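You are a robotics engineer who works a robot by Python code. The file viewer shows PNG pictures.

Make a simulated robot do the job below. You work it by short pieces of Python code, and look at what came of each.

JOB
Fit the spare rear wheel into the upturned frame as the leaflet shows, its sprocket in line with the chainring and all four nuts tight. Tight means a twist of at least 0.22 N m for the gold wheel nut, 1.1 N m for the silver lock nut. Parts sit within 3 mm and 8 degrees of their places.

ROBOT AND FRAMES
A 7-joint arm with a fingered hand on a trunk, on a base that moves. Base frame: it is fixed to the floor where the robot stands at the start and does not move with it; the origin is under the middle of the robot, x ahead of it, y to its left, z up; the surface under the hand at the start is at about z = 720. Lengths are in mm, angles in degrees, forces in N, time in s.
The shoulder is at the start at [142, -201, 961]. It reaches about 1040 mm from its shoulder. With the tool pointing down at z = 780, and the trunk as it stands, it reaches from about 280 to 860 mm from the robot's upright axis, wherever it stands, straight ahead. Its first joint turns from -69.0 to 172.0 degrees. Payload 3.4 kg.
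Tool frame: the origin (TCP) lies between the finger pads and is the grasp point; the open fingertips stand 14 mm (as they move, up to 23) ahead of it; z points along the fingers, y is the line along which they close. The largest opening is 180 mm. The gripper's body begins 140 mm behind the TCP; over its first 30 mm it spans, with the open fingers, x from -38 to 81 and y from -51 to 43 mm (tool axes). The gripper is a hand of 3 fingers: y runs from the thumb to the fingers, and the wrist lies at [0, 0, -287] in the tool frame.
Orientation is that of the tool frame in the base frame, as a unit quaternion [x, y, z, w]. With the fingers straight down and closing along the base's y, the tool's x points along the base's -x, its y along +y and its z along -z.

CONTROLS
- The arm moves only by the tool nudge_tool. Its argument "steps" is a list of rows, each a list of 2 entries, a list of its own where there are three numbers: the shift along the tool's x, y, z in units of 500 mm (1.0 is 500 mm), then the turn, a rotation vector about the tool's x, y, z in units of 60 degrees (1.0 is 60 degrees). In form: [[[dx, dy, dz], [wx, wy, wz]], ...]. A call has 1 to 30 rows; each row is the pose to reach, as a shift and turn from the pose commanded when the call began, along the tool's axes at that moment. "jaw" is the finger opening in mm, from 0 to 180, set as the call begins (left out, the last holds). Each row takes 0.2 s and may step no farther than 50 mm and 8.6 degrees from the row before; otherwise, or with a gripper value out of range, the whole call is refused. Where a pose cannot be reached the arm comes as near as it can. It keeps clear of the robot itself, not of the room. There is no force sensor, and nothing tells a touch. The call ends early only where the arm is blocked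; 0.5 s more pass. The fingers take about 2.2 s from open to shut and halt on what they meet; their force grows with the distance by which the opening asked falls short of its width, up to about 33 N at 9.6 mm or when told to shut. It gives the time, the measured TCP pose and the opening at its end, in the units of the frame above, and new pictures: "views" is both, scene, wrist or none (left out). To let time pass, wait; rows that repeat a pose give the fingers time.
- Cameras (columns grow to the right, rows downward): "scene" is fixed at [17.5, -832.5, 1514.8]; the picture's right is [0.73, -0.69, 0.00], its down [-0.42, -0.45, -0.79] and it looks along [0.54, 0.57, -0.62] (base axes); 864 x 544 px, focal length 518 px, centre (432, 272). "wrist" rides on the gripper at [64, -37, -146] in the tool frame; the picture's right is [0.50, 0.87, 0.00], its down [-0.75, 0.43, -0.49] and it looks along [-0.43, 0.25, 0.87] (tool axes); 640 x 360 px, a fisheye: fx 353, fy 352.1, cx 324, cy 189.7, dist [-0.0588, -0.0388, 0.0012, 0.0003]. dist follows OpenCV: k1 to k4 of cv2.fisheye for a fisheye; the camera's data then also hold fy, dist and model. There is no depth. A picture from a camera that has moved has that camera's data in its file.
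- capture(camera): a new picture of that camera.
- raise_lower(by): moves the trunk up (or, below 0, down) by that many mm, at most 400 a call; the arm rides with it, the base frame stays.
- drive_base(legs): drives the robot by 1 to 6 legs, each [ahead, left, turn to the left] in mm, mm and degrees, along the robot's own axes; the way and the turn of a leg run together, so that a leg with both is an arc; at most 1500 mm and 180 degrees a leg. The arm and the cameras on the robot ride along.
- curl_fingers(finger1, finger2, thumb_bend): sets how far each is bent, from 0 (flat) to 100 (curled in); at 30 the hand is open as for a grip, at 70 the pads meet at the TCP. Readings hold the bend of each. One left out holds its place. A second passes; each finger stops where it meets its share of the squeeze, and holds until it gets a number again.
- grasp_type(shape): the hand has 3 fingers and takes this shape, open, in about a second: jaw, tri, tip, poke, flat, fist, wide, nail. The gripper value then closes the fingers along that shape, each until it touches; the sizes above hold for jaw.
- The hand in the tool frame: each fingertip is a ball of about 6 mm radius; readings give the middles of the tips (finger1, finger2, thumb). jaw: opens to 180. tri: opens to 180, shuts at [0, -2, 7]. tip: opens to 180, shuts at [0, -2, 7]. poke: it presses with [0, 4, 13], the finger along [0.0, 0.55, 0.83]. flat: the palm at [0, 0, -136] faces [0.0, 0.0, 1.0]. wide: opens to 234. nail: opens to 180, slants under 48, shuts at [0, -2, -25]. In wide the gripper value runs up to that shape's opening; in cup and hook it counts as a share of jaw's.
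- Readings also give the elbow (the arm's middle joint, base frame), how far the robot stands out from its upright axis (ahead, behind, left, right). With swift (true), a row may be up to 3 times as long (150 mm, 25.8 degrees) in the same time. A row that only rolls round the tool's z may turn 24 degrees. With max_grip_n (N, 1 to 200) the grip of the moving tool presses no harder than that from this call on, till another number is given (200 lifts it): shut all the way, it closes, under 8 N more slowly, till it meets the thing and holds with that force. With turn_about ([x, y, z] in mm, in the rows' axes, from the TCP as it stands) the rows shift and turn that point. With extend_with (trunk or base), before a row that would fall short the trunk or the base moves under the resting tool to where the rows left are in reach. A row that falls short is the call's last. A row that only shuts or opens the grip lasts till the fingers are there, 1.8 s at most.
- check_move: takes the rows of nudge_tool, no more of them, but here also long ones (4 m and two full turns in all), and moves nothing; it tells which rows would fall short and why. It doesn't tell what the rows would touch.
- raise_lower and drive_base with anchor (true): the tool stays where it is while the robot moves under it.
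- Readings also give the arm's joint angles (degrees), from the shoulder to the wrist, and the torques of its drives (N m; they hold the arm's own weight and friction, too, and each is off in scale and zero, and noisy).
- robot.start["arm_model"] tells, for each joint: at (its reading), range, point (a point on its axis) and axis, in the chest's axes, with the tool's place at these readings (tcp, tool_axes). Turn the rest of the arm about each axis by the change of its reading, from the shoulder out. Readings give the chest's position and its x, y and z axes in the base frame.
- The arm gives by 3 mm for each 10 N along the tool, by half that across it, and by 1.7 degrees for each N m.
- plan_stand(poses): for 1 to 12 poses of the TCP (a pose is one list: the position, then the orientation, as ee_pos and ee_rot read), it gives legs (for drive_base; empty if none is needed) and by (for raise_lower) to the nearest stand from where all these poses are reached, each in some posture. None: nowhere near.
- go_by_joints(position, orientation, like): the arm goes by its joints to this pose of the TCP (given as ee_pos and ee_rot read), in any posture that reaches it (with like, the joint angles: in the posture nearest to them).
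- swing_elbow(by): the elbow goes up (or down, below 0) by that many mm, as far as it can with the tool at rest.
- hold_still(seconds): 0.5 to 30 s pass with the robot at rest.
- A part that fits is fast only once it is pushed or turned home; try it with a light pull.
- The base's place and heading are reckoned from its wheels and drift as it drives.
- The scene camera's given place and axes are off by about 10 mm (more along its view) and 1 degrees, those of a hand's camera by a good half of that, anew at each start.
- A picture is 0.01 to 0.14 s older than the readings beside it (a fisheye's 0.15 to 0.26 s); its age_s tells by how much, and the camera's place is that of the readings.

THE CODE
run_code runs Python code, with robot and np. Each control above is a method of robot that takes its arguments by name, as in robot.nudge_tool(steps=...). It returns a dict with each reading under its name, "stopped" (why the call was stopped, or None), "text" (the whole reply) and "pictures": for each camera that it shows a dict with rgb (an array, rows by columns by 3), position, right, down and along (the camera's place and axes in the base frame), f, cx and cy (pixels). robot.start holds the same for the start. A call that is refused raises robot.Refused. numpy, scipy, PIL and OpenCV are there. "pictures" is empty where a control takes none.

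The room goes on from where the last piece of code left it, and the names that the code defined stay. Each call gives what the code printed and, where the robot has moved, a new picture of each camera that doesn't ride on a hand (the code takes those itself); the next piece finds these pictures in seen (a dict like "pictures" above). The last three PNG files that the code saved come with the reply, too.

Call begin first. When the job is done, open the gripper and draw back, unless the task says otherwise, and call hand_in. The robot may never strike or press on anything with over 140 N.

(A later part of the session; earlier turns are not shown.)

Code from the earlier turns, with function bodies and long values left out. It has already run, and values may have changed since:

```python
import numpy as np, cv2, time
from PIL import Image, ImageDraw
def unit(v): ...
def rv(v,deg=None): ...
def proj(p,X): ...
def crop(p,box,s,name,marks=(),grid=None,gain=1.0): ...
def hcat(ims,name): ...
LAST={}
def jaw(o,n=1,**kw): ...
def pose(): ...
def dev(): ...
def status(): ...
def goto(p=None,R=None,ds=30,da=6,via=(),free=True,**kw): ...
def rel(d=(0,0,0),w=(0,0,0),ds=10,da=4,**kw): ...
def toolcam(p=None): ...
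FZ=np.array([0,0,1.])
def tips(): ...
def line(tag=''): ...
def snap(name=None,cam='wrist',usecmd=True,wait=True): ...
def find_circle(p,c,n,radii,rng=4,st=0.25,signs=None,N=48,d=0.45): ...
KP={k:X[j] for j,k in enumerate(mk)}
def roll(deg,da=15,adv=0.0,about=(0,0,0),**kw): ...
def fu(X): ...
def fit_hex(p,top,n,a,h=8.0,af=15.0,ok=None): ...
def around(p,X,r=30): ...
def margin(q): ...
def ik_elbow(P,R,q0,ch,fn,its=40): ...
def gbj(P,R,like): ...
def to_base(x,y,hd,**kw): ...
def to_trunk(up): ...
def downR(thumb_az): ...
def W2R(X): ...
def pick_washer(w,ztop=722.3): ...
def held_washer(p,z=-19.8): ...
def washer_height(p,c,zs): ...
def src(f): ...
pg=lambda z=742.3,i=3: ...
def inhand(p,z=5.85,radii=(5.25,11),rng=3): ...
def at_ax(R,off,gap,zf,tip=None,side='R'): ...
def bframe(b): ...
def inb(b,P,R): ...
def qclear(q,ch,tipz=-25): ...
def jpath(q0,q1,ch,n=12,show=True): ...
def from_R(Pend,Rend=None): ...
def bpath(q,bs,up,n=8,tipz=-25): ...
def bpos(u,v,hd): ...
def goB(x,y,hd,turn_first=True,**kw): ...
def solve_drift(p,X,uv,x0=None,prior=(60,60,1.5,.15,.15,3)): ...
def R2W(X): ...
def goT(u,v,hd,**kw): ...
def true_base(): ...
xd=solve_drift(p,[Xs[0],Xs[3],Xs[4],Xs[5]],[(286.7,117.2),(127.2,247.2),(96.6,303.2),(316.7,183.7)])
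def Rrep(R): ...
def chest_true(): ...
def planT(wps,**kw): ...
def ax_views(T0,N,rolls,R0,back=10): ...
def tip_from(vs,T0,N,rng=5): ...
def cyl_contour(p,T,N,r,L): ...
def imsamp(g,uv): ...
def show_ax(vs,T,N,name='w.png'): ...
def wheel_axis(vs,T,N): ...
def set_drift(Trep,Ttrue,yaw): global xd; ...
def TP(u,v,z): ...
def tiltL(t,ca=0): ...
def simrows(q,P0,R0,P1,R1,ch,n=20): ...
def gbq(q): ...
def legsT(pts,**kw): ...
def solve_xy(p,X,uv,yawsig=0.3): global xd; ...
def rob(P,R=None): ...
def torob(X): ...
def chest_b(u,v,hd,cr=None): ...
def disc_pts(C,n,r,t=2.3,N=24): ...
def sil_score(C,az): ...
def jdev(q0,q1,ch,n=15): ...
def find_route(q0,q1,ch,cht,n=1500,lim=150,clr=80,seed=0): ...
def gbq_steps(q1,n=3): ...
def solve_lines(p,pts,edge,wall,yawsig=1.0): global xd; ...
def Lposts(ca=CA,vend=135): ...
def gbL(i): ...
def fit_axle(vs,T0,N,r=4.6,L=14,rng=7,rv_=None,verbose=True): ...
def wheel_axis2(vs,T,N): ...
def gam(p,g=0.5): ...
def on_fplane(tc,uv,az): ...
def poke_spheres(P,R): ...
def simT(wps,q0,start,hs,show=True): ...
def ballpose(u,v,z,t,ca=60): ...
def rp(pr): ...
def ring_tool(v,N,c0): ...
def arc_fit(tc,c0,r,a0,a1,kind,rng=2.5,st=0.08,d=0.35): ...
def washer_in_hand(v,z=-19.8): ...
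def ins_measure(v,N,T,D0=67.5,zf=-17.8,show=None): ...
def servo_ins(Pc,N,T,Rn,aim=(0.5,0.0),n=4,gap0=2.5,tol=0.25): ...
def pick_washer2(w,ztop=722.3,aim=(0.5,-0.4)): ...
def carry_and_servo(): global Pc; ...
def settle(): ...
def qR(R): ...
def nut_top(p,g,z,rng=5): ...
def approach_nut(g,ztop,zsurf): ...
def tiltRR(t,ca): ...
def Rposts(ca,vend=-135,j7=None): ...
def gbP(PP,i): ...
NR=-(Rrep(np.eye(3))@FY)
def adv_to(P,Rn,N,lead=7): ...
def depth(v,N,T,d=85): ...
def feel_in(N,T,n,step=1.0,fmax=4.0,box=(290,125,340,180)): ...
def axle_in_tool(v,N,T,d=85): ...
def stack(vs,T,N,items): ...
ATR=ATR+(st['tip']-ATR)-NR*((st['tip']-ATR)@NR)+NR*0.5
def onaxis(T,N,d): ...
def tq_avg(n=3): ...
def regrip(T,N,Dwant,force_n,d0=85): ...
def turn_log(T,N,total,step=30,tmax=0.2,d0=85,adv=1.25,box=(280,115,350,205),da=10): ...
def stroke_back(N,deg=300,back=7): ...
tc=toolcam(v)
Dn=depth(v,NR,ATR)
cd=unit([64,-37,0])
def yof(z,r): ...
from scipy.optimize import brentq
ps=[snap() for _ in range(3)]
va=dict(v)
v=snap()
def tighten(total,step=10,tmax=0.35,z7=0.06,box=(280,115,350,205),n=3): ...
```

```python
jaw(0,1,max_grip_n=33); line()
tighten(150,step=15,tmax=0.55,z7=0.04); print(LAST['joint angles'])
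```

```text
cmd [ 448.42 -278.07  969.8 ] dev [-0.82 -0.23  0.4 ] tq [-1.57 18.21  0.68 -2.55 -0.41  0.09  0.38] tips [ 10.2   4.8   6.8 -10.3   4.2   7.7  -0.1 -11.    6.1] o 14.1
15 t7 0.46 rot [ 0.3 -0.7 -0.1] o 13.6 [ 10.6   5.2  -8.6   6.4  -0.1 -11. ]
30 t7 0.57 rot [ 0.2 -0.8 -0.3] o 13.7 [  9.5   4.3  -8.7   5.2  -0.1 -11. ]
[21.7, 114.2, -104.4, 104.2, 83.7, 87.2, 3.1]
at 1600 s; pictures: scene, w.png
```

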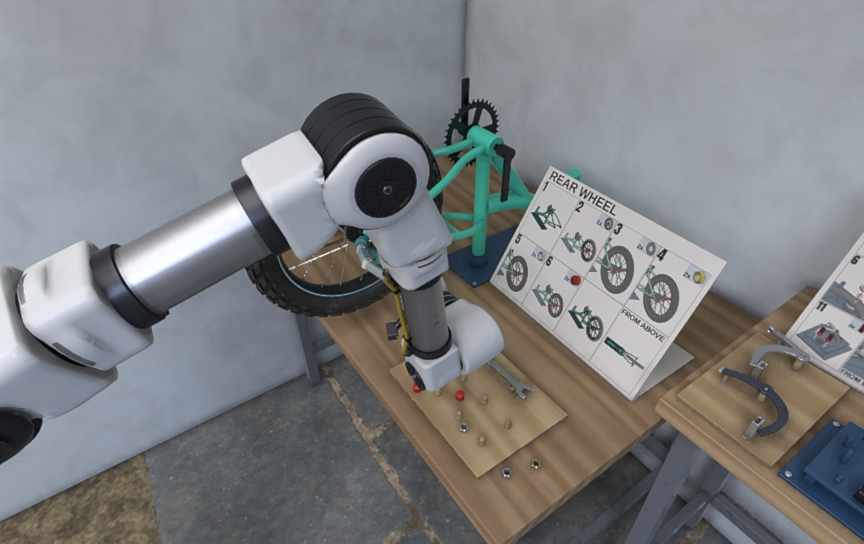

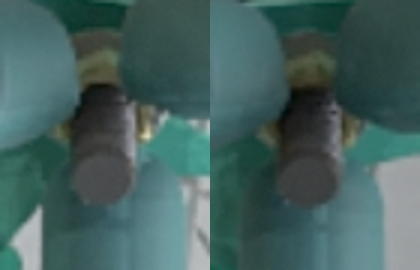

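```python
jaw(28); rel(NR*9,ds=4)
def nut_angle(T,N,d,af=14.6,h=7.3,show=None):
    ps=[snap() for _ in range(2)]; v=dict(ps[0]); v['rgb']=np.mean([q['rgb'].astype(float) for q in ps],0).astype(np.uint8)
    tc=toolcam(v); D=depth(v,N,T); c,s_=find_circle(tc,np.array([0,0,D-85]),[0,0,1],[4.1],rng=3)
    top=c+[0,0,d]; g=cv2.GaussianBlur(v['rgb'].astype(np.float32),(0,0),0.5); gold=(g[...,0]+g[...,1])/2-g[...,2]; gold=np.minimum(gold,g[...,0]-g[...,2]+12)
    best=[]
    cd=unit([64,-37,0]); e2=np.array([0.5,0.866,0])
    for th in np.arange(-30,30,1.0):
        sc=-1e9
        for dz in (-1.5,0,1.5):
          for dl in (-.4,0,.4):
            a=np.radians(th+30+60*np.arange(6)); cs=(np.cos(a)[:,None]*cd+np.sin(a)[:,None]*e2)*af/np.sqrt(3)+top+e2*dl
            uv=proj(tc,np.vstack([cs+[0,0,dz+1],cs+[0,0,dz+h]])); hl=cv2.convexHull(uv.astype(np.float32))[:,0]; cen=hl.mean(0); S=[]
            for i in range(len(hl)):
                p0_,p1_=hl[i],hl[(i+1)%len(hl)]; L=np.linalg.norm(p1_-p0_); n=np.array([p1_[1]-p0_[1],p0_[0]-p1_[0]])/(L+1e-9); n*=np.sign(n@(p0_-cen))
                k=max(int(L),1); X=p0_+(p1_-p0_)*((np.arange(k)+.5)/k)[:,None]; X=X[X[:,1]<cen[1]+8]
                if len(X): S+=list(np.sqrt(np.linalg.norm(imsamp(g,X-n)-imsamp(g,X+n),axis=1)))
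            s=np.mean(S)
            if s>sc: sc=s; hb=hl
        best.append((sc,th,hb))
    sc,th,hb=max(best,key=lambda b:b[0]); print('nut flat is %.0f deg from the hand (score %.2f)'%(th,sc), 'J7',LAST['joint angles'][6])
    im=crop(gam(v,0.7),around(v,T-N*18,30),8,show,marks=list(hb)); return th,im
th,im=nut_angle(ATR,NR,22.4); ims=[im]
roll(-20); th2,im=nut_angle(ATR,NR,22.4); ims.append(im)
roll(-20); th2,im=nut_angle(ATR,NR,22.4); ims.append(im); hcat(ims,'w.png')
```

```text
nut flat is -27 deg from the hand (score 5.52) J7 4.1
nut flat is -1 deg from the hand (score 5.74) J7 -15.7
nut flat is 27 deg from the hand (score 4.46) J7 -35.8
at 1606 s; pictures: scene, w.png
```

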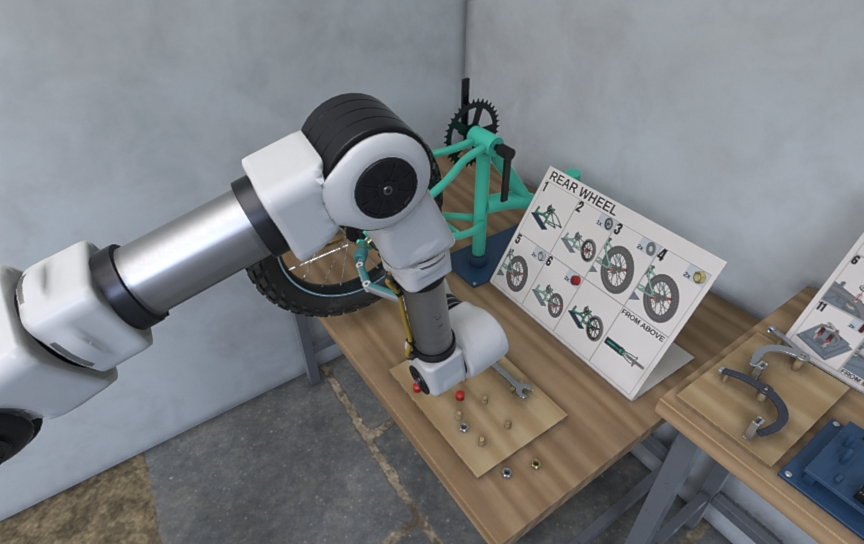

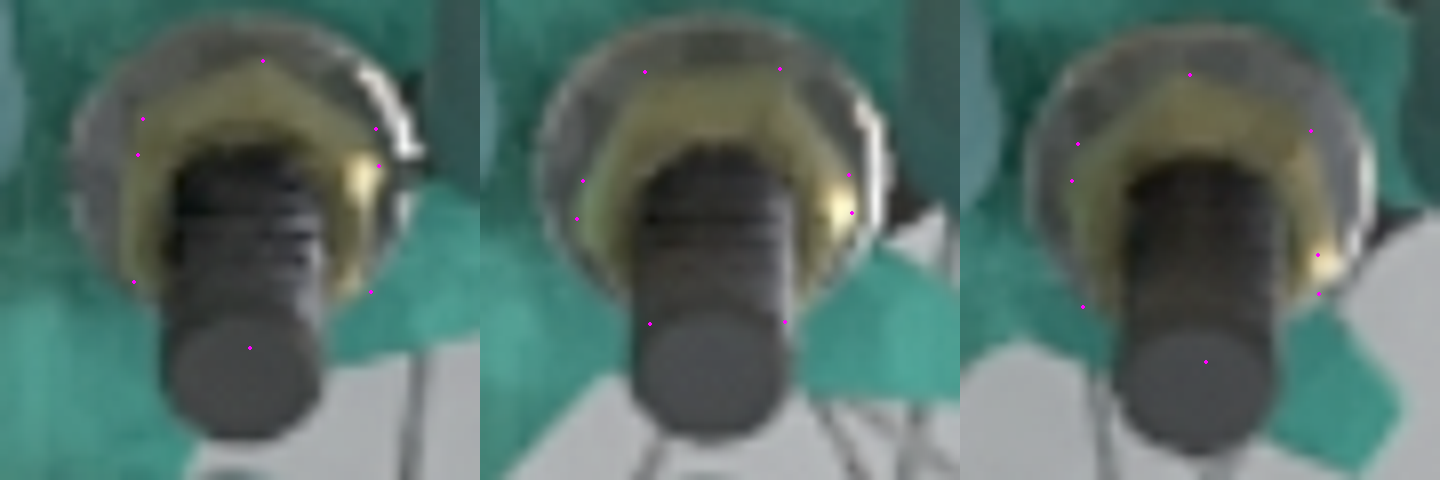

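```python
import inspect
print()
status()
```

```text
src (f) | unit (v) | Rq (q) | qR (R) | rv (v, deg=None) | Rzy (z, y) | Rzx (z, x) | ang (Ra, Rb) | camR (p) | ray_cam (p, u, v) | ray (p, u, v) | proj (p, X) | onplane (p, u, v, val, ax=2) | tri (obs) | crop (p, box, s, name, marks=(), grid=None, gain=1.0) | hcat (ims, name) | vcat (ims, name) | upd (r) | pose () | status () | rows_to (p0, R0, wps, ds=30, da=6) | enc (p0, R0, rows) | run_rows (rows, **kw) | goto (p=None, R=None, ds=30, da=6, via=(), free=True, **kw) | rel (d=(0, 0, 0), w=(0, 0, 0), ds=10, da=4, **kw) | jaw (o, n=1, **kw) | check (wps) | snap (name=None, cam='wrist', usecmd=True, wait=True) | fk (q, chest=None, full=False) | least_squares (fun, x0, jac='2-point', bounds=(-inf, inf), method='trf', ftol=1e-08, xtol=1e-08, gtol=1e-08, x_scale=None, loss='linear', f_scale=1.0, diff_step=None, tr_solver=None, tr_options=None, jac_sparsity=None, max_nfev=None, verbose=0, args=(), kwargs=None, callback=None, workers=None) | rays_cam (p, uv) | orthoN (M) | corr (p, dx) | render_plane (p, o, ex, ey, w, h, s) | feats (p, mask=None) | find (a) | BA (names, tracks, sp=1.0, sr=0.1, x0=None, verbose=True) | meas () | sync (a=1.0, ar=None) | dev () | trel (d=(0, 0, 0), w=(0, 0, 0), ds=10, da=4, **kw) | setcam (p, he=None) | toolcam (p=None) | shape (s) | T (**kw) | fproj (c, fs=1.0) | BA2 (tracks, sig=None, sp=0.6, sr=0.08, sf=1e-05, verbose=True, he0=None, fixhe=False, its=25) | make_tracks (names, F, thr=5, ratio=0.72, minlen=3) | stripe_pts (p, box, thr=12) | circ (c, n, r, N=720) | fit_ring (obs, c, n, r, fixr=False) | teal (p) | chest () | ik (P, R, q0=None, ch=None, its=60) | seg (a, b, r, st=15) | hand_spheres (P, R, kn=95, tipr=20, tipz=-25) | arm_spheres (q, ch=None) | set_obs (name, pts) | clear (S) | plan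 (wps, q0=None, ch=None, show=True, start=None, **hk) | boxpts (o, ex, ey, st=10) | wheelpts (c, n) | tiltR (tilt, az, roll=0) | topview (p, c, w, h, s, name=None, ex=None, ey=None, grid=5, gain=1.0, marks=()) | tq () | force (dt, at=None) | tips () | line (tag='') | f (r, dy) | probe (d, n, thr=3.0, pre=2, verbose=True, at=None, step_axes='base') | _snap (name=None, cam='wrist', usecmd=True) | map_coordinates (input, coordinates, output=None, order=3, mode='constant', cval=0.0, prefilter=True) | minimize (fun, x0, args=(), method=None, jac=None, hess=None, hessp=None, bounds=None, constraints=(), tol=None, callback=None, options=None) | samp (p, X, sig=0.0) | basis (n) | find_circle (p, c, n, radii, rng=4, st=0.25, signs=None, N=48, d=0.45) | pg (z=742.3, i=3) | axR (side, camang) | rollroom () | resync () | roll (deg, da=15, adv=0.0, about=(0, 0, 0), **kw) | fu (X) | fw (u, v, z) | drive (legs, **kw) | trunk (by, **kw) | redblob (p, near, rad=45) | goldblob (p, near, rad=30) | tipgo (t, R=None, **kw) | hexcorners (c, n, a, th, af=15.0) | fit_hex (p, top, n, a, h=8.0, af=15.0, ok=None) | draw_poly (im, box, s, pts, col=(255, 0, 255), closed=True) | around (p, X, r=30) | rec () | chest_at (bx, by, hd, up) | elbow (by) | axview (p, c, n, w, h, s, gain=2.0, grid=10) | smooth (p=None, R=None, vmax=12, n=None, **kw) | wheel_clear (P, R) | moved (p, x) | localize (p, x0=None, verbose=True) | strip (pm, z, u, h=26) | wheelview (z, u, name=None) | wpos () | base_clear (bx, by, hd) | self_clear (q, ch) | postures (P, R, ch, n=12) | margin (q) | ik_elbow (P, R, q0, ch, fn, its=40) | gbj (P, R, like) | to_base (x, y, hd, **kw) | to_trunk (up) | downR (thumb_az) | W2R (X) | pick_washer (w, ztop=722.3) | held_washer (p, z=-19.8) | washer_height (p, c, zs) | inhand (p, z=5.85, radii=(5.25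, 11), rng=3) | at_ax (R, off, gap, zf, tip=None, side='R') | bframe (b) | inb (b, P, R) | qclear (q, ch, tipz=-25) | jpath (q0, q1, ch, n=12, show=True) | from_R (Pend, Rend=None) | bpath (q, bs, up, n=8, tipz=-25) | bpos (u, v, hd) | goB (x, y, hd, turn_first=True, **kw) | solve_drift (p, X, uv, x0=None, prior=(60, 60, 1.5, 0.15, 0.15, 3)) | R2W (X) | goT (u, v, hd, **kw) | true_base () | Rrep (R) | chest_true () | planT (wps, **kw) | ax_views (T0, N, rolls, R0, back=10) | tip_from (vs, T0, N, rng=5) | cyl_contour (p, T, N, r, L) | imsamp (g, uv) | fit_axle (vs, T0, N, r=4.6, L=14, rng=7, rv_=None, verbose=True) | show_ax (vs, T, N, name='w.png') | wheel_axis (vs, T, N) | set_drift (Trep, Ttrue, yaw) | TP (u, v, z) | tiltL (t, ca=0) | simrows (q, P0, R0, P1, R1, ch, n=20) | gbq (q) | legsT (pts, **kw) | settle () | solve_xy (p, X, uv, yawsig=0.3) | rob (P, R=None) | torob (X) | chest_b (u, v, hd, cr=None) | tor (X) | disc_pts (C, n, r, t=2.3, N=24) | sil_score (C, az) | jdev (q0, q1, ch, n=15) | find_route (q0, q1, ch, cht, n=1500, lim=150, clr=80, seed=0) | gbq_steps (q1, n=3) | solve_lines (p, pts, edge, wall, yawsig=1.0) | Lposts (ca=-60, vend=135) | gbL (i) | wheel_axis2 (vs, T, N) | gam (p, g=0.5) | on_fplane (tc, uv, az) | poke_spheres (P, R) | simT (wps, q0, start, hs, show=True) | ballpose (u, v, z, t, ca=60) | rp (pr) | ring_tool (v, N, c0) | arc_fit (tc, c0, r, a0, a1, kind, rng=2.5, st=0.08, d=0.35) | washer_in_hand (v, z=-19.8) | ins_measure (v, N, T, D0=67.5, zf=-17.8, show=None) | servo_ins (Pc, N, T, Rn, aim=(0.5, 0.0), n=4, gap0=2.5, tol=0.25) | pick_washer2 (w, ztop=722.3, aim=(0.5, -0.4)) | carry_and_servo () | nut_top (p, g, z, rng=5) | approach_nut (g, ztop, zsurf) | tiltRR (t, ca) | Rposts (ca, vend=-135, j7=None) | gbP (PP, i) | adv_to (P, Rn, N,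 lead=7) | depth (v, N, T, d=85) | feel_in (N, T, n, step=1.0, fmax=4.0, box=(290, 125, 340, 180)) | axle_in_tool (v, N, T, d=85) | stack (vs, T, N, items) | onaxis (T, N, d) | tq_avg (n=3) | regrip (T, N, Dwant, force_n, d0=85) | turn_log (T, N, total, step=30, tmax=0.2, d0=85, adv=1.25, box=(280, 115, 350, 205), da=10) | stroke_back (N, deg=300, back=7) | yof (z, r) | brentq (f, a, b, args=(), xtol=2e-12, rtol=np.float64(8.881784197001252e-16), maxiter=100, full_output=False, disp=True) | tighten (total, step=10, tmax=0.35, z7=0.06, box=(280, 115, 350, 205), n=3) | nut_angle (T, N, d, af=14.6, h=7.3, show=None) | 
t 1606.0 pos [ 446.8 -288.   971.5] z [ 0.21  0.98 -0.  ] y [-0.69  0.15  0.71] dev [ 0.28 -1.13  1.7 ] [-0.04  0.08 -0.25] open 28.3 q [22.6, 114.5, -106.2, 104.1, 82.8, 87.7, -35.8] elbow [224.9, -543.8, 1310.6]
at 1606 s; pictures: none, as the robot has not moved
```

View /tmp

```text
4.0K	/tmp
```

```python
v=snap('a.png'); sc_=robot.capture(camera='scene')['pictures']['scene']; Image.fromarray(sc_['rgb']).save('b.png')
print(ATR,NR,xd,LAST.keys())
print(robot.start['text'][:3000] if 'text' in robot.start else robot.start.keys())
print({k:np.round(fu(x)[:2],0).tolist()+[round(x[2])] for k,x in KP.items()})
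```

```text
[ 444.92 -294.33  969.8 ] [-0.21 -0.98 -0.  ] [-1.29 65.76  0.27  0.    0.    3.51] dict_keys(['stopped', 'text', 'time_s', 'ee_pos', 'ee_rot', 'opening', 'shape', 'bend', 'fingertips', 'joint angles', 'joint torques', 'elbow', 'trunk travel left (down, up)', 'robot x, y, heading', 'stands out', 'chest position', 'chest axes', 'pictures', 'settled'])
time_s: 0.0
ee_pos: [411.1, -327.3, 1137.6]
ee_rot: [0.001, 1.0, -0.001, 0.0]
opening: 179.8
shape: jaw
bend: [30.0, 30.0, 30.0]
fingertips: [[83.2, 48.2, 6.8], [-83.5, 47.8, 6.5], [-0.2, -95.3, 6.2]]
joint angles: [38.5, 144.7, 10.8, 89.1, -33.0, 110.8, 98.8]
joint torques: [4.55, 9.56, 4.89, -7.26, 1.03, -0.02, 0.05]
elbow: [95.2, -420.0, 1274.8]
trunk travel left (down, up): [-75.0, 467.0]
robot x, y, heading: [2.9, -1.5, -0.0]
stands out: [503.0, 255.0, 236.0, 500.0]
chest position: [127.5, -4.8, 967.8]
chest axes: [[0.9096, 0.002, -0.4156], [0.0, 1.0, 0.0047], [0.4156, -0.0043, 0.9095]]
{'washerA': [210.0, -229.0, 722], 'goldA': [37.0, -242.0, 735], 'capA': [38.0, -306.0, 735], 'capB': [-16.0, -245.0, 735], 'silvA': [3.0, -365.0, 735], 'goldB': [61.0, -486.0, 726], 'silvB': [11.0, -470.0, 727], 'washerB': [224.0, -304.0, 722], 'Rlo': [-22.0, -71.0, 978], 'Rup': [-6.0, -71.0, 994], 'Llo': [-21.0, 71.0, 978], 'Lup': [-6.0, 71.0, 994], 'scr1': [268.0, -62.0, 728], 'scr2': [267.0, 59.0, 729], 'ring': [133.0, -202.0, 744], 'goldBtop': [62.0, -486.0, 728], 'silvBtop': [11.0, -470.0, 729], 'silvAtop': [4.0, -365.0, 735], 'peg': [11.0, -340.0, 743], 'bc1': [-34.0, -449.0, 728], 'bc2': [173.0, -172.0, 729], 'bc3': [-35.0, -171.0, 727]}
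at 1606 s; pictures: b.png
```

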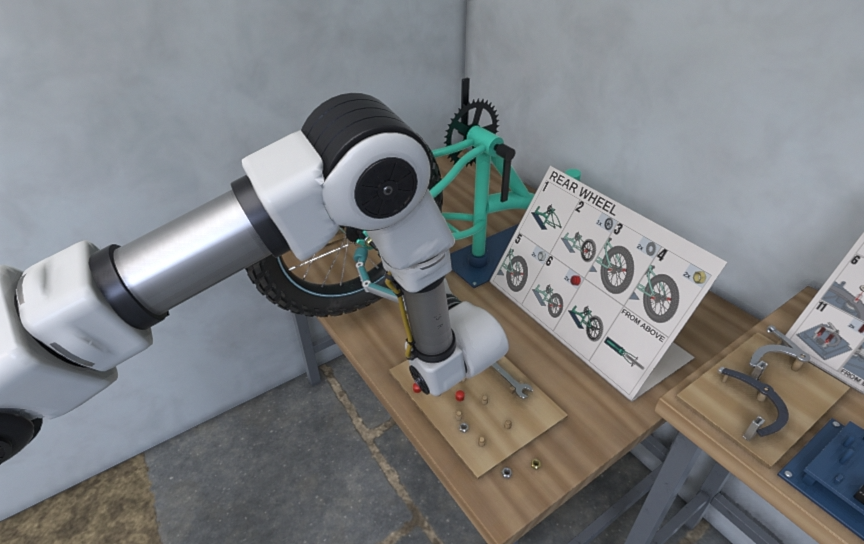

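```python
roll(-39,da=15); th,im=nut_angle(ATR,NR,22.4); im.save('n0.png'); print(tq_avg(4))
regrip(ATR,NR,70.2,14); print(tq_avg(4))
tighten(60,step=6,tmax=0.45,z7=0.04)
```

```text
nut flat is -4 deg from the hand (score 5.39) J7 -74.8
[-1.5  20.45  1.54 -3.66  0.34  0.71  0.04]
regrip at depth 70.68 axle in tool [ -0.7   0.2 -14.3] 7.0
 cmd [ 448.08 -279.66  969.8 ] dev [ 0.22 -1.64  1.1 ] tq [-0.95 20.89  2.1  -3.01 -0.05  0.79  0.06] tips [ 10.3   5.7   5.1  -8.8   5.6   7.5   0.  -10.8   7.4] o 12.2
[-0.98 20.87  2.06 -3.   -0.1   0.94  0.05]
6 t7 0.07 rot [-0.  -0.2 -0.1] o 12.8 [ 10.4   5.   -8.4   6.1   0.  -10.8]
12 t7 0.12 rot [-0.1 -0.2  0.1] o 12.4 [ 10.8   5.3  -9.5   6.5   0.  -10.8]
18 t7 0.32 rot [-0.1 -0.6 -0. ] o 12.5 [  9.4   5.1  -9.5   6.5   0.  -10.8]
24 t7 0.04 rot [-0.3  0.2 -0.5] o 4.3 [-15.2   3.8  -7.9 -12.7  -0.3  -4.2]
30 t7 0.03 rot [-0.3  0.1 -0.4] o 4.2 [-14.9   4.8  -7.9 -12.7   0.6  -4.3]
36 t7 0.06 rot [-0.3  0.2 -0.6] o 4.3 [-14.4   4.2  -7.9 -12.7  -0.2  -3.8]
42 t7 0.03 rot [-0.5  0.  -0.7] o 4.6 [-14.4   4.3  -7.9 -12.7  -0.2  -3.8]
48 t7 0.04 rot [-0.4  0.1 -0.7] o 4.6 [-14.4   4.3  -7.9 -12.7  -0.2  -3.8]
54 t7 0.02 rot [-0.4  0.  -0.7] o 4.5 [-14.4   4.3  -7.9 -12.7  -0.2  -3.8]
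60 t7 0.08 rot [-0.4 -0.  -0.6] o 4.5 [-12.7   4.8  -7.9 -12.7  -0.2  -3.8]
at 1639 s; pictures: scene, n0.png, w.png
```

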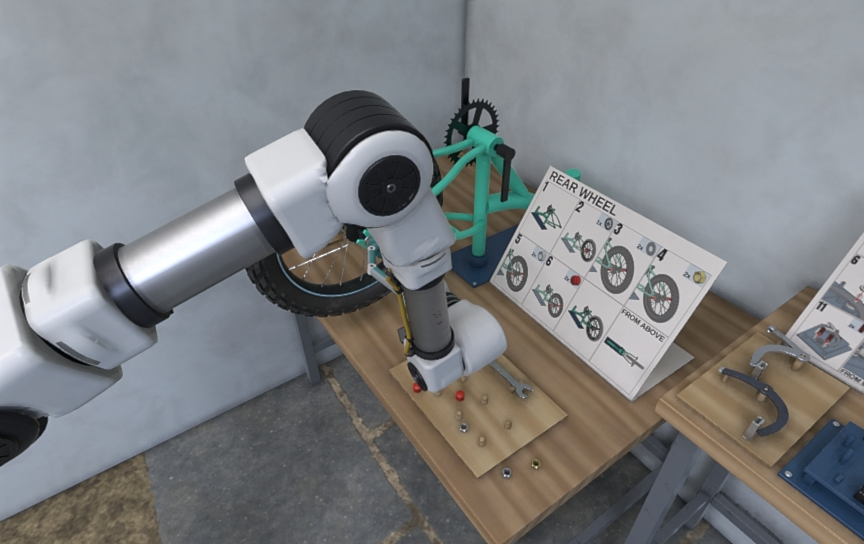

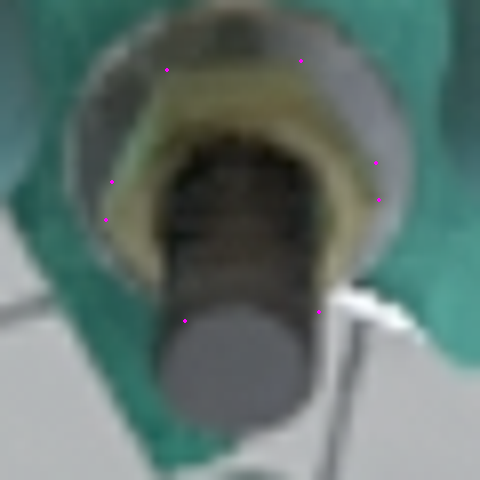

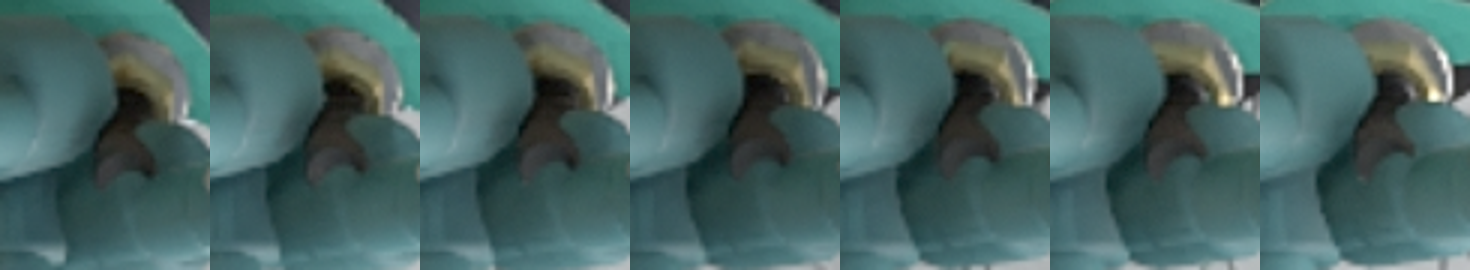

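```python
jaw(28); line(); rel(NR*8,ds=4); th,im=nut_angle(ATR,NR,22.4); im.save('n1.png'); status()
```

```text
cmd [ 448.08 -279.66  969.8 ] dev [-0.18  0.56 -0.7 ] tq [-1.25 21.13  1.77 -3.47  0.29  0.62  0.03] tips [ 18.1  10.8   6.7 -18.1  10.2   7.6   0.1 -20.7   7.2] o 28.6
nut flat is 4 deg from the hand (score 5.90) J7 -15.3
t 1641.7 pos [ 445.7 -287.8  970. ] z [0.21 0.98 0.  ] y [-0.4   0.09  0.91] dev [-0.69 -0.32  0.2 ] [ 0.03 -0.22 -0.19] open 28.6 q [22.1, 114.5, -105.9, 104.3, 83.1, 88.1, -15.3] elbow [222.6, -543.4, 1310.8]
at 1642 s; pictures: scene, n1.png
```

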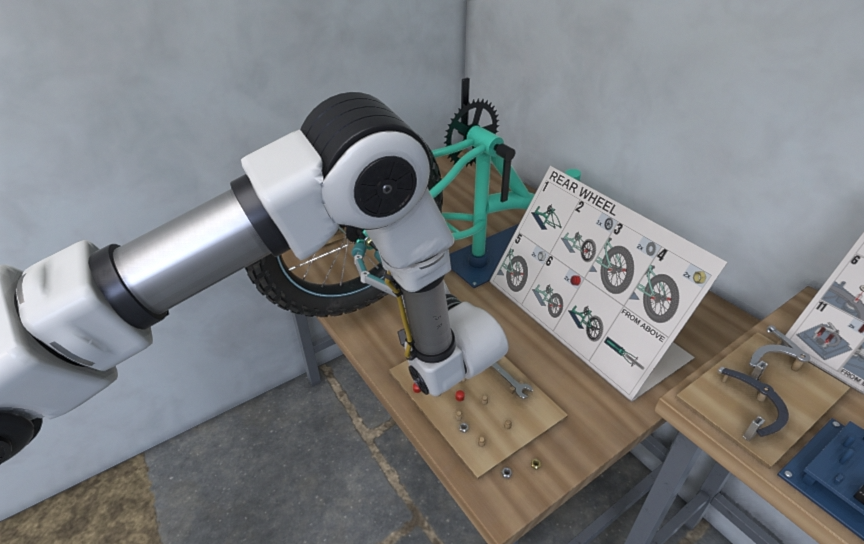

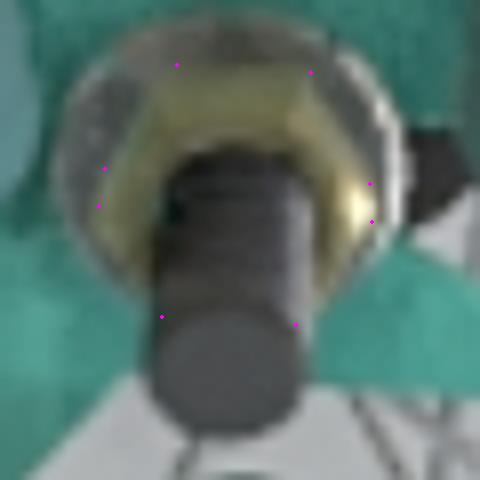

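```python
roll(-3,da=5); regrip(ATR,NR,70.2,24); z=tq_avg(3)[6]; print(z)
tighten(36,step=4,tmax=0.46,z7=0.04)
jaw(28); rel(NR*8,ds=4); th,im=nut_angle(ATR,NR,22.4); im.save('n1.png'); status()
```

```text
regrip at depth 70.86 axle in tool [ -1.1  -0.4 -14.1] 6.1
 cmd [ 447.93 -280.36  969.8 ] dev [-0.73 -3.54  0.5 ] tq [ 0.11 19.54  3.5  -3.67 -0.13  0.77  0.1 ] tips [ 6.6  4.9  5.3 -5.9  2.8  6.1  0.2 -6.9  5.1] o 10.2
0.05333333333333334
4 t7 0.26 rot [-0.  -0.6 -0.3] o 10.3 [ 6.6  4.9 -4.3  4.9 -0.7 -5.7]
8 t7 0.29 rot [-0.  -0.6 -0. ] o 10.9 [ 8.   4.3 -4.3  4.9  0.4 -6.5]
12 t7 0.33 rot [-0.  -0.6 -0. ] o 10.9 [ 9.   3.  -4.2  4.6  0.4 -6.5]
16 t7 0.30 rot [-0.1 -0.6 -0.1] o 11.0 [ 9.9  3.9 -2.6  5.1  0.4 -6.5]
20 t7 0.29 rot [-0.2 -0.6 -0.2] o 11.3 [11.   3.8 -2.5  6.1  0.4 -6.5]
24 t7 0.30 rot [ 0.1 -0.4 -0. ] o 11.6 [12.2  1.  -1.1  7.5  0.4 -6.5]
28 t7 0.21 rot [-0.1 -0.6 -0.3] o 11.0 [12.2  1.  -1.3  6.6  0.4 -6.5]
32 t7 0.24 rot [-0.2 -0.4 -0.2] o 11.0 [13.   0.9  0.5  8.2  0.4 -6.5]
36 t7 0.23 rot [-0.2 -0.4 -0.3] o 10.9 [14.6  1.5  2.2  7.8  0.4 -6.5]
nut flat is 23 deg from the hand (score 5.77) J7 18.2
t 1670.4 pos [ 447.3 -287.8  971.8] z [ 0.21  0.98 -0.  ] y [ 0.15 -0.03  0.99] dev [1.06 0.38 2.  ] [-0.13  0.07  0.04] open 27.5 q [21.0, 114.4, -105.5, 104.0, 83.1, 88.6, 18.2] elbow [226.6, -540.7, 1310.2]
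at 1670 s; pictures: scene, w.png, n1.png
```

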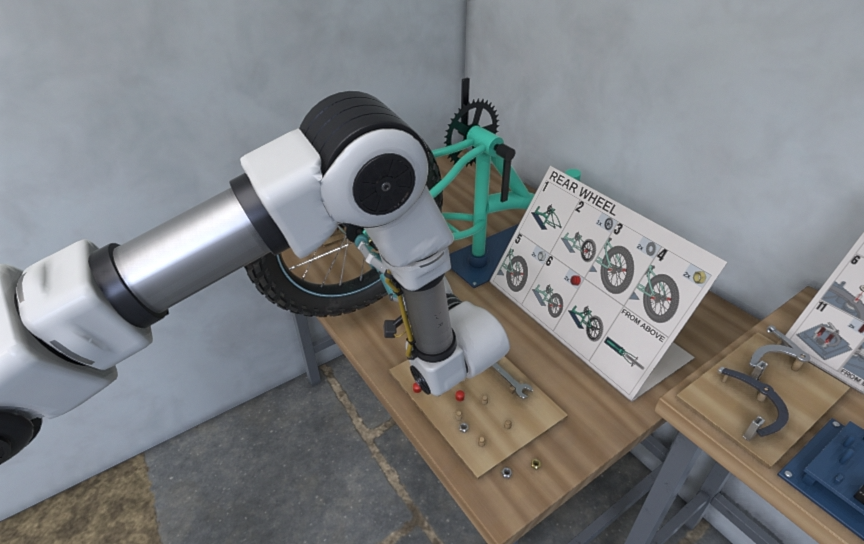

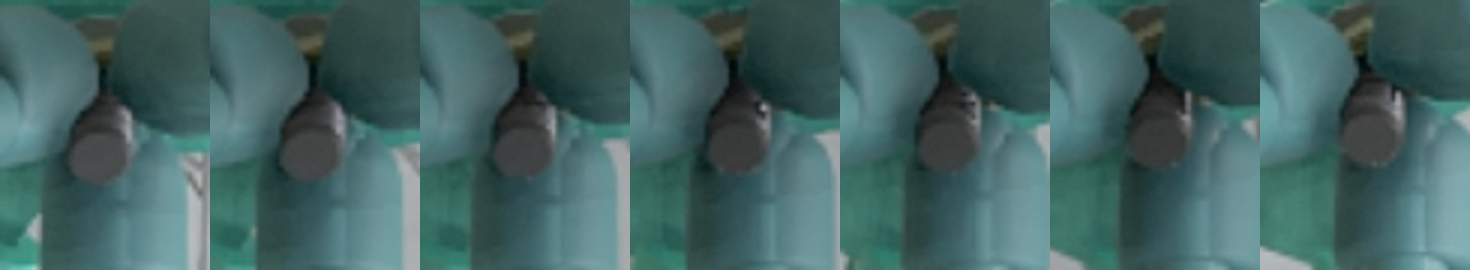

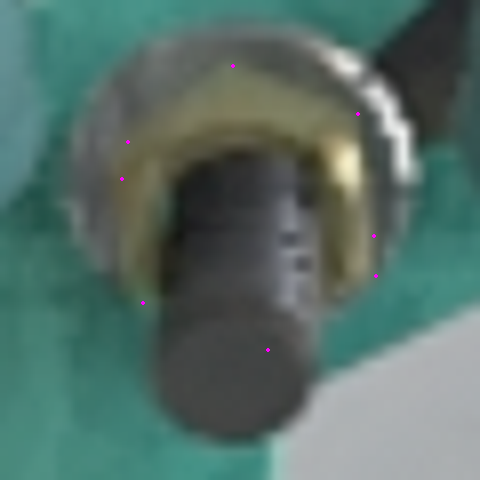

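```python
def tighten2(total,step=5,tmax=0.45,z7=0.04,box=(280,115,350,205),n=3):
    done=0; ims=[]; log=[]
    while done<total-1:
        roll(step,da=5); done+=step; v=snap(); t=tq_avg(n)[6]-z7; tp=tips(); r=np.linalg.norm(tp[:,:2],axis=1)
        print(done,'t7 %.2f'%t,'o',LAST['opening'],'r',np.round(r,1),'az',np.round(np.degrees(np.arctan2(tp[:,1],tp[:,0]))),'z',tp[:,2]); ims.append(crop(gam(v,0.7),box,3,None)); log.append(t)
        if abs(t)>tmax or LAST['opening']<10.8: break
    hcat(ims[-7:],'w.png'); return done
roll(-97,da=20); th,im=nut_angle(ATR,NR,22.4); regrip(ATR,NR,69.3,10); rel(-NR*1.0); jaw(0,1,max_grip_n=17); line(); v=snap(); print(depth(v,NR,ATR))
tighten2(60,step=5,tmax=0.46)
jaw(28); rel(NR*9,ds=4); th,im=nut_angle(ATR,NR,22.4); im.save('n1.png'); status()
```

```text
nut flat is 1 deg from the hand (score 5.47) J7 -78.4
regrip at depth 69.54 axle in tool [ -0.3   1.4 -15.5] 6.9
 cmd [ 448.2 -279.1  969.8] dev [-0.7  0.  -0.1] tq [-1.19 21.23  2.1  -3.47  0.25  0.99  0.05] tips [ 10.    6.2   7.1 -10.1   6.5   7.1  -0.3 -10.7   7. ] o 11.3
 cmd [ 448.41 -278.13  969.8 ] dev [ 0.89 -0.47  0.1 ] tq [-1.46 21.47  2.57 -3.85  0.21  1.05  0.13] tips [  9.8   6.2   6.9 -10.1   6.5   7.1  -0.3 -10.7   7. ] o 11.1
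68.96035272401976
5 t7 0.07 o 11.6 r [11.4 11.6  9.8] az [ 24. 149. -89.] z [6.5 6.8 6.1]
10 t7 0.16 o 11.6 r [10.8 11.7  9.8] az [ 26. 144. -89.] z [6.9 7.8 6.1]
15 t7 0.21 o 11.2 r [11.9 11.3 10.2] az [ 29. 150. -91.] z [6.8 7.4 7.2]
20 t7 0.31 o 11.5 r [11.2 11.8 11.4] az [ 34. 144. -94.] z [7.1 7.2 7.4]
25 t7 0.37 o 11.2 r [11.2 11.4 11.4] az [ 34. 145. -94.] z [7.1 6.9 7.4]
30 t7 0.22 o 11.4 r [ 7.6 14.5 11.2] az [ 27. 151. -93.] z [6.9 7.1 6.5]
35 t7 0.26 o 11.4 r [ 7.6 14.7 11.2] az [ 27. 146. -93.] z [6.9 6.9 6.5]
40 t7 0.04 o 4.9 r [18.5 12.2  7.6] az [ 166. -124.  -92.] z [-0.8  2.8  5.7]
nut flat is 27 deg from the hand (score 4.62) J7 -38.8
t 1698.9 pos [ 447.8 -287.8  970.9] z [0.21 0.98 0.  ] y [-0.73  0.16  0.67] dev [ 1.29 -0.88  1.1 ] [ 0.07  0.08 -0.16] open 27.0 q [23.0, 114.7, -106.4, 104.2, 82.7, 87.5, -38.8] elbow [226.6, -542.1, 1309.9]
at 1699 s; pictures: scene, w.png, n1.png
```

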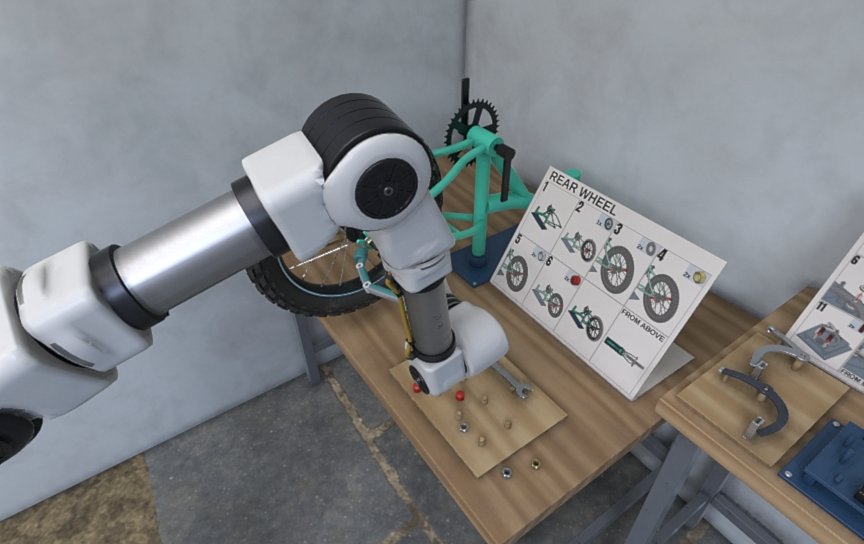

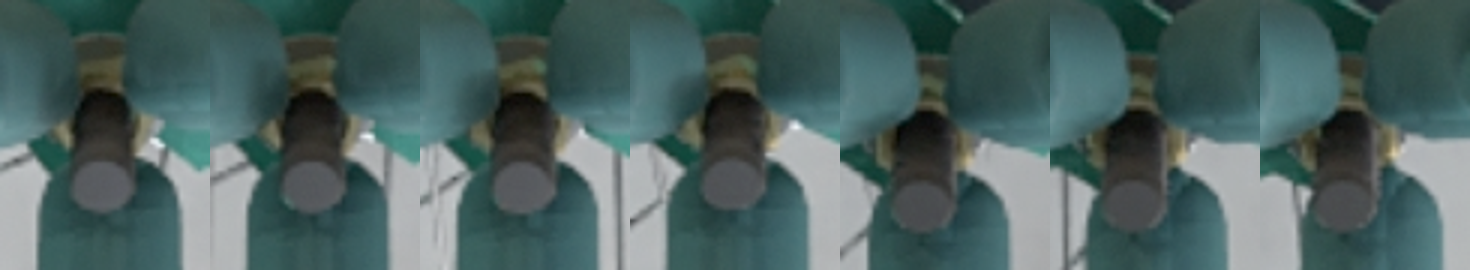

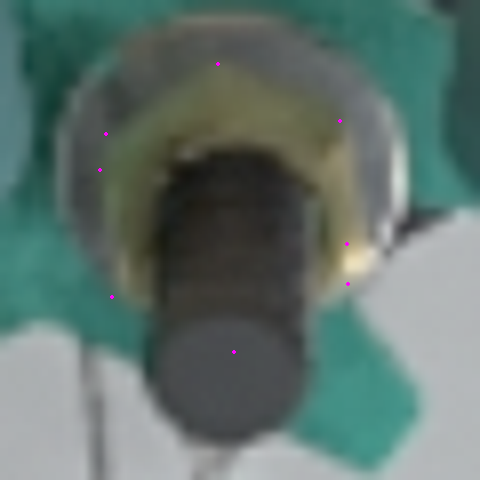

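```python
rel(NR*32,ds=8); RP=Rposts(ca=-100)
print([np.round(x[0]) for x in RP]); print(np.round(fu(R2W(pose()[0])),1))
roll(RP[3][0][6]-LAST['joint angles'][6],da=20); status()
for i in (2,1,0):
    d=jpath(np.array(LAST['joint angles']),RP[i][0],chest_true(),n=6,show=False); print(i,{k:round(v[0]) for k,v in d.items()})
    gbP(RP,i)
status()
```

```text
[array([  4., 126., -88.,  96.,  -4.,  30., -46.]), array([   8.,  132.,  -99.,  109.,   53.,   40., -103.]), array([  13.,  128., -106.,  109.,   72.,   67., -121.]), array([  22.,  113., -111.,  102.,   82.,   93., -130.])]
[  -0.6 -130.4    0.5]
t 1701.7 pos [ 440.  -318.8  969.4] z [ 0.21  0.98 -0.  ] y [-0.64  0.13 -0.76] dev [ 0.23 -0.59 -0.4 ] [-0.16  0.11  0.01] open 27.0 q [26.3, 115.0, -112.8, 103.2, 80.3, 90.7, -129.9] elbow [219.0, -556.9, 1309.2]
2 {'palm': 155, 'cam': 173, 'fing': 62, 'upper': 361, 'elbow': 324, 'fore': 202, 'wrist': 191}
t 1703.1 pos [ 427.8 -371.8  933.8] z [ 0.18  0.83 -0.52] y [-0.71 -0.26 -0.65] dev [-1.07 -0.12 -0.93] [0.37 0.01 0.02] open 27.0 q [13.0, 128.3, -106.9, 109.5, 71.6, 67.4, -121.5] elbow [188.4, -528.2, 1400.3]
1 {'palm': 172, 'cam': 206, 'fing': 83, 'upper': 387, 'elbow': 359, 'fore': 259, 'wrist': 245}
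t 1704.5 pos [ 423.1 -420.3  876.2] z [ 0.1   0.46 -0.88] y [-0.77 -0.53 -0.36] dev [-0.13  1.31  1.47] [ 0.01 -0.07  0.17] open 27.0 q [10.5, 133.1, -100.2, 109.2, 50.6, 38.9, -101.8] elbow [171.9, -514.7, 1429.2]
0 {'palm': 116, 'cam': 171, 'fing': 97, 'upper': 355, 'elbow': 321, 'fore': 157, 'wrist': 121}
t 1706.4 pos [ 421.4 -456.1  809.3] z [-0. -0. -1.] y [-0.79 -0.61  0.  ] dev [ 0.65  0.78 -0.43] [-0.1   0.05  0.1 ] open 27.0 q [6.0, 126.7, -88.7, 96.5, -5.5, 29.9, -44.7] elbow [199.1, -492.5, 1389.6]
t 1706.4 pos [ 421.4 -456.1  809.3] z [-0. -0. -1.] y [-0.79 -0.61  0.  ] dev [ 0.65  0.78 -0.43] [-0.1   0.05  0.1 ] open 27.0 q [6.0, 126.7, -88.7, 96.5, -5.5, 29.9, -44.7] elbow [199.1, -492.5, 1389.6]
at 1706 s; pictures: scene
```

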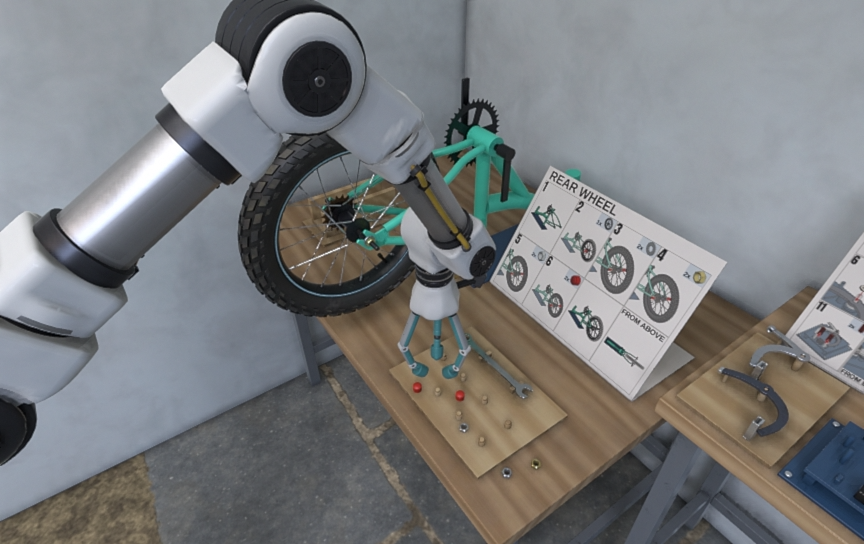

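```python
g=W2R(KP['goldBtop']); Rg=pose()[1]
wps=[(np.array([g[0],g[1],810.]),Rg),(np.array([g[0],g[1],763.]),Rg)]
r=planT(wps)
goto(wps[0][0],Rg); goto(wps[1][0],Rg,ds=12); p=snap()
crop(p,(0,0,640,360),2,'w.png',marks=[proj(p,g),proj(p,W2R(KP['silvBtop']))]); status()
```

```text
ikerr 0.0 q [  38.  121. -129.   80.    3.   35.  -72.] {'palm': (143, 'wheel'), 'cam': (173, 'table'), 'fing': (61, 'table'), 'upper': (366, 'wheel'), 'elbow': (333, 'wheel'), 'fore': (179, 'wheel'), 'wrist': (140, 'wheel')}
t 1710.5 pos [ 425.7 -679.   764.3] z [ 0. -0. -1.] y [-0.79 -0.62  0.  ] dev [ 0.06 -0.1   0.97] [-0.   0.   0.1] open 27.0 q [38.6, 121.9, -129.5, 80.4, 1.5, 35.1, -71.1] elbow [187.4, -607.3, 1327.3]
at 1710 s; pictures: scene, w.png
```

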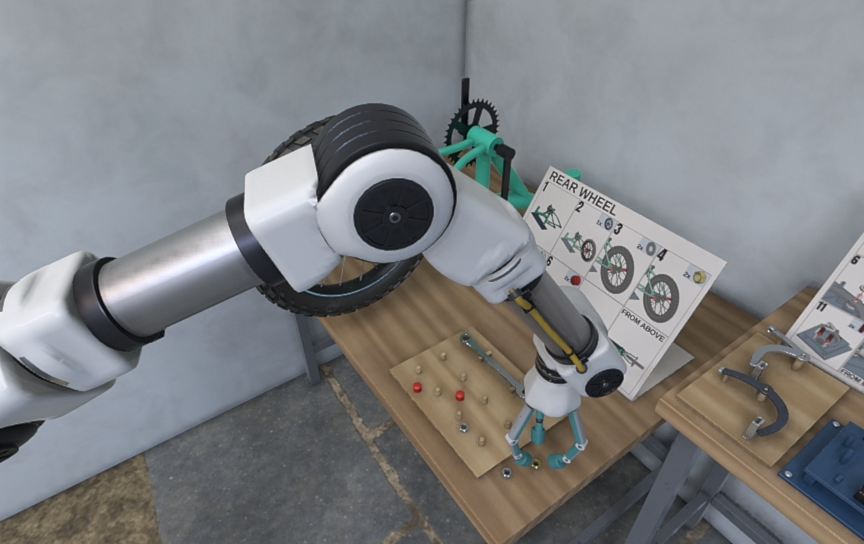

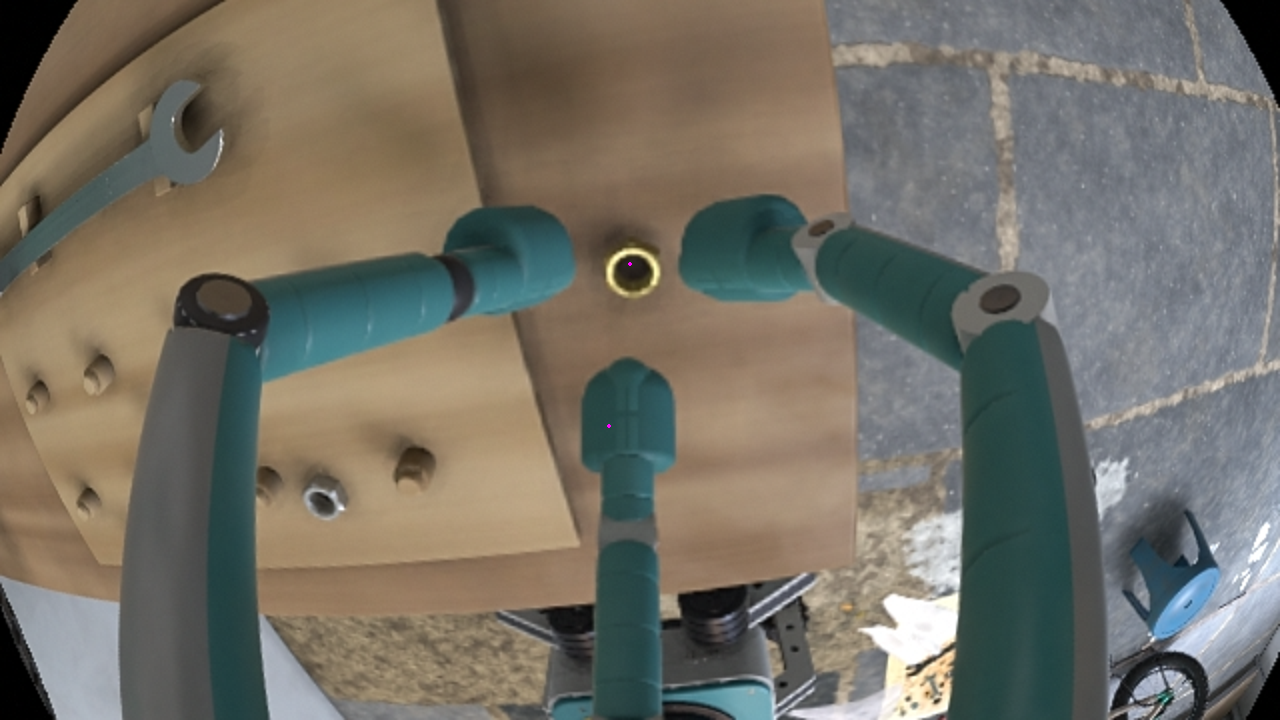

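```python
Rg=rv([0,0,-45])@pose()[1]; goto(None,Rg,da=8); p=snap(); Gt,s_=nut_top(p,g,728); th,sc_,poly=fit_hex(p,Gt,FZ,pose()[1]@[0,-1,0]); print(Gt,s_,th,sc_)
a=crop(p,around(p,Gt,28),6,None,marks=[proj(p,Gt)]+list(poly),gain=1.3); hcat([a,crop(p,(0,0,640,360),1,None)],'w.png'); status()
```

```text
[ 423.65 -679.09  728.  ] 7.483463712818647 20.0 0.7881498336791992
t 1712.8 pos [ 424.8 -680.9  763.5] z [ 0.  0. -1.] y [-0.99  0.13  0.  ] dev [-0.84 -2.    0.17] [-0.    0.   -0.24] open 27.0 q [28.7, 119.4, -127.6, 83.6, 16.4, 34.1, -36.4] elbow [204.1, -577.1, 1334.3]
at 1713 s; pictures: scene, w.png
```

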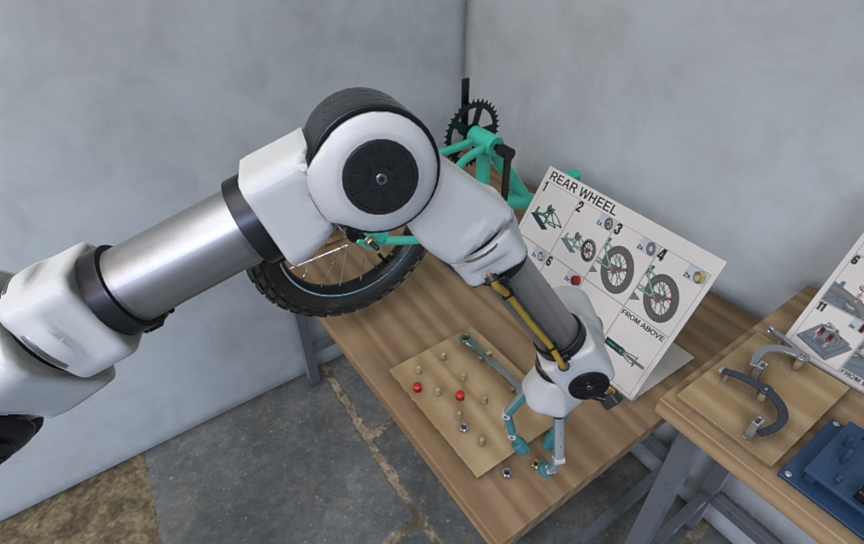

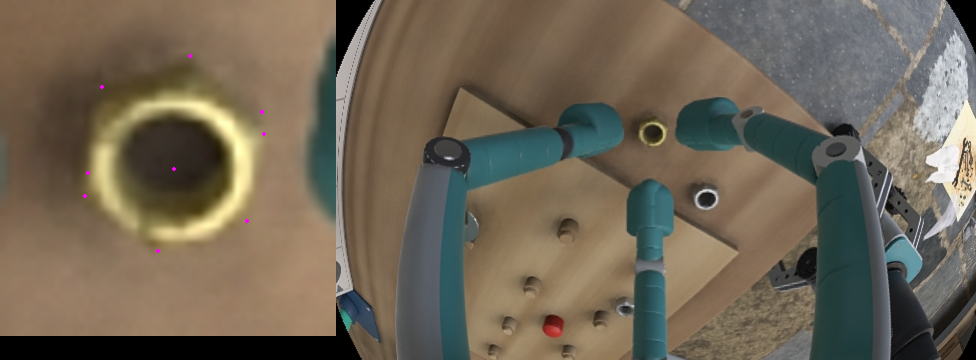

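```python
jaw(25); c=approach_nut(Gt,728,720)
```

```text
nut [ 424.04 -679.11  728.  ] 7.6 th 20.0 0.77
nut [ 424.3  -679.16  728.  ] 7.7 th -1.0 0.54
touch at [ 424.15 -679.55  733.6 ] F [-0.37 -0.55  2.45] hist [1.0, 0.6, 0.1, 0.3, 0.2, 2.4] dev [ 0.35 -0.05  1.1 ]
in tool [-0.5   0.79  6.2 ] 8.138969143368628
 cmd [ 424.15 -679.55  734.4 ] dev [ 0.15 -0.25  0.1 ] tq [-6.18 19.1  -0.62 -6.11  0.67 -0.12  0.09] tips [ 17.2  10.7   6.9 -16.4   9.1   8.    0.4 -19.3   6.7] o 26.0
at 1723 s; pictures: scene, w.png
```

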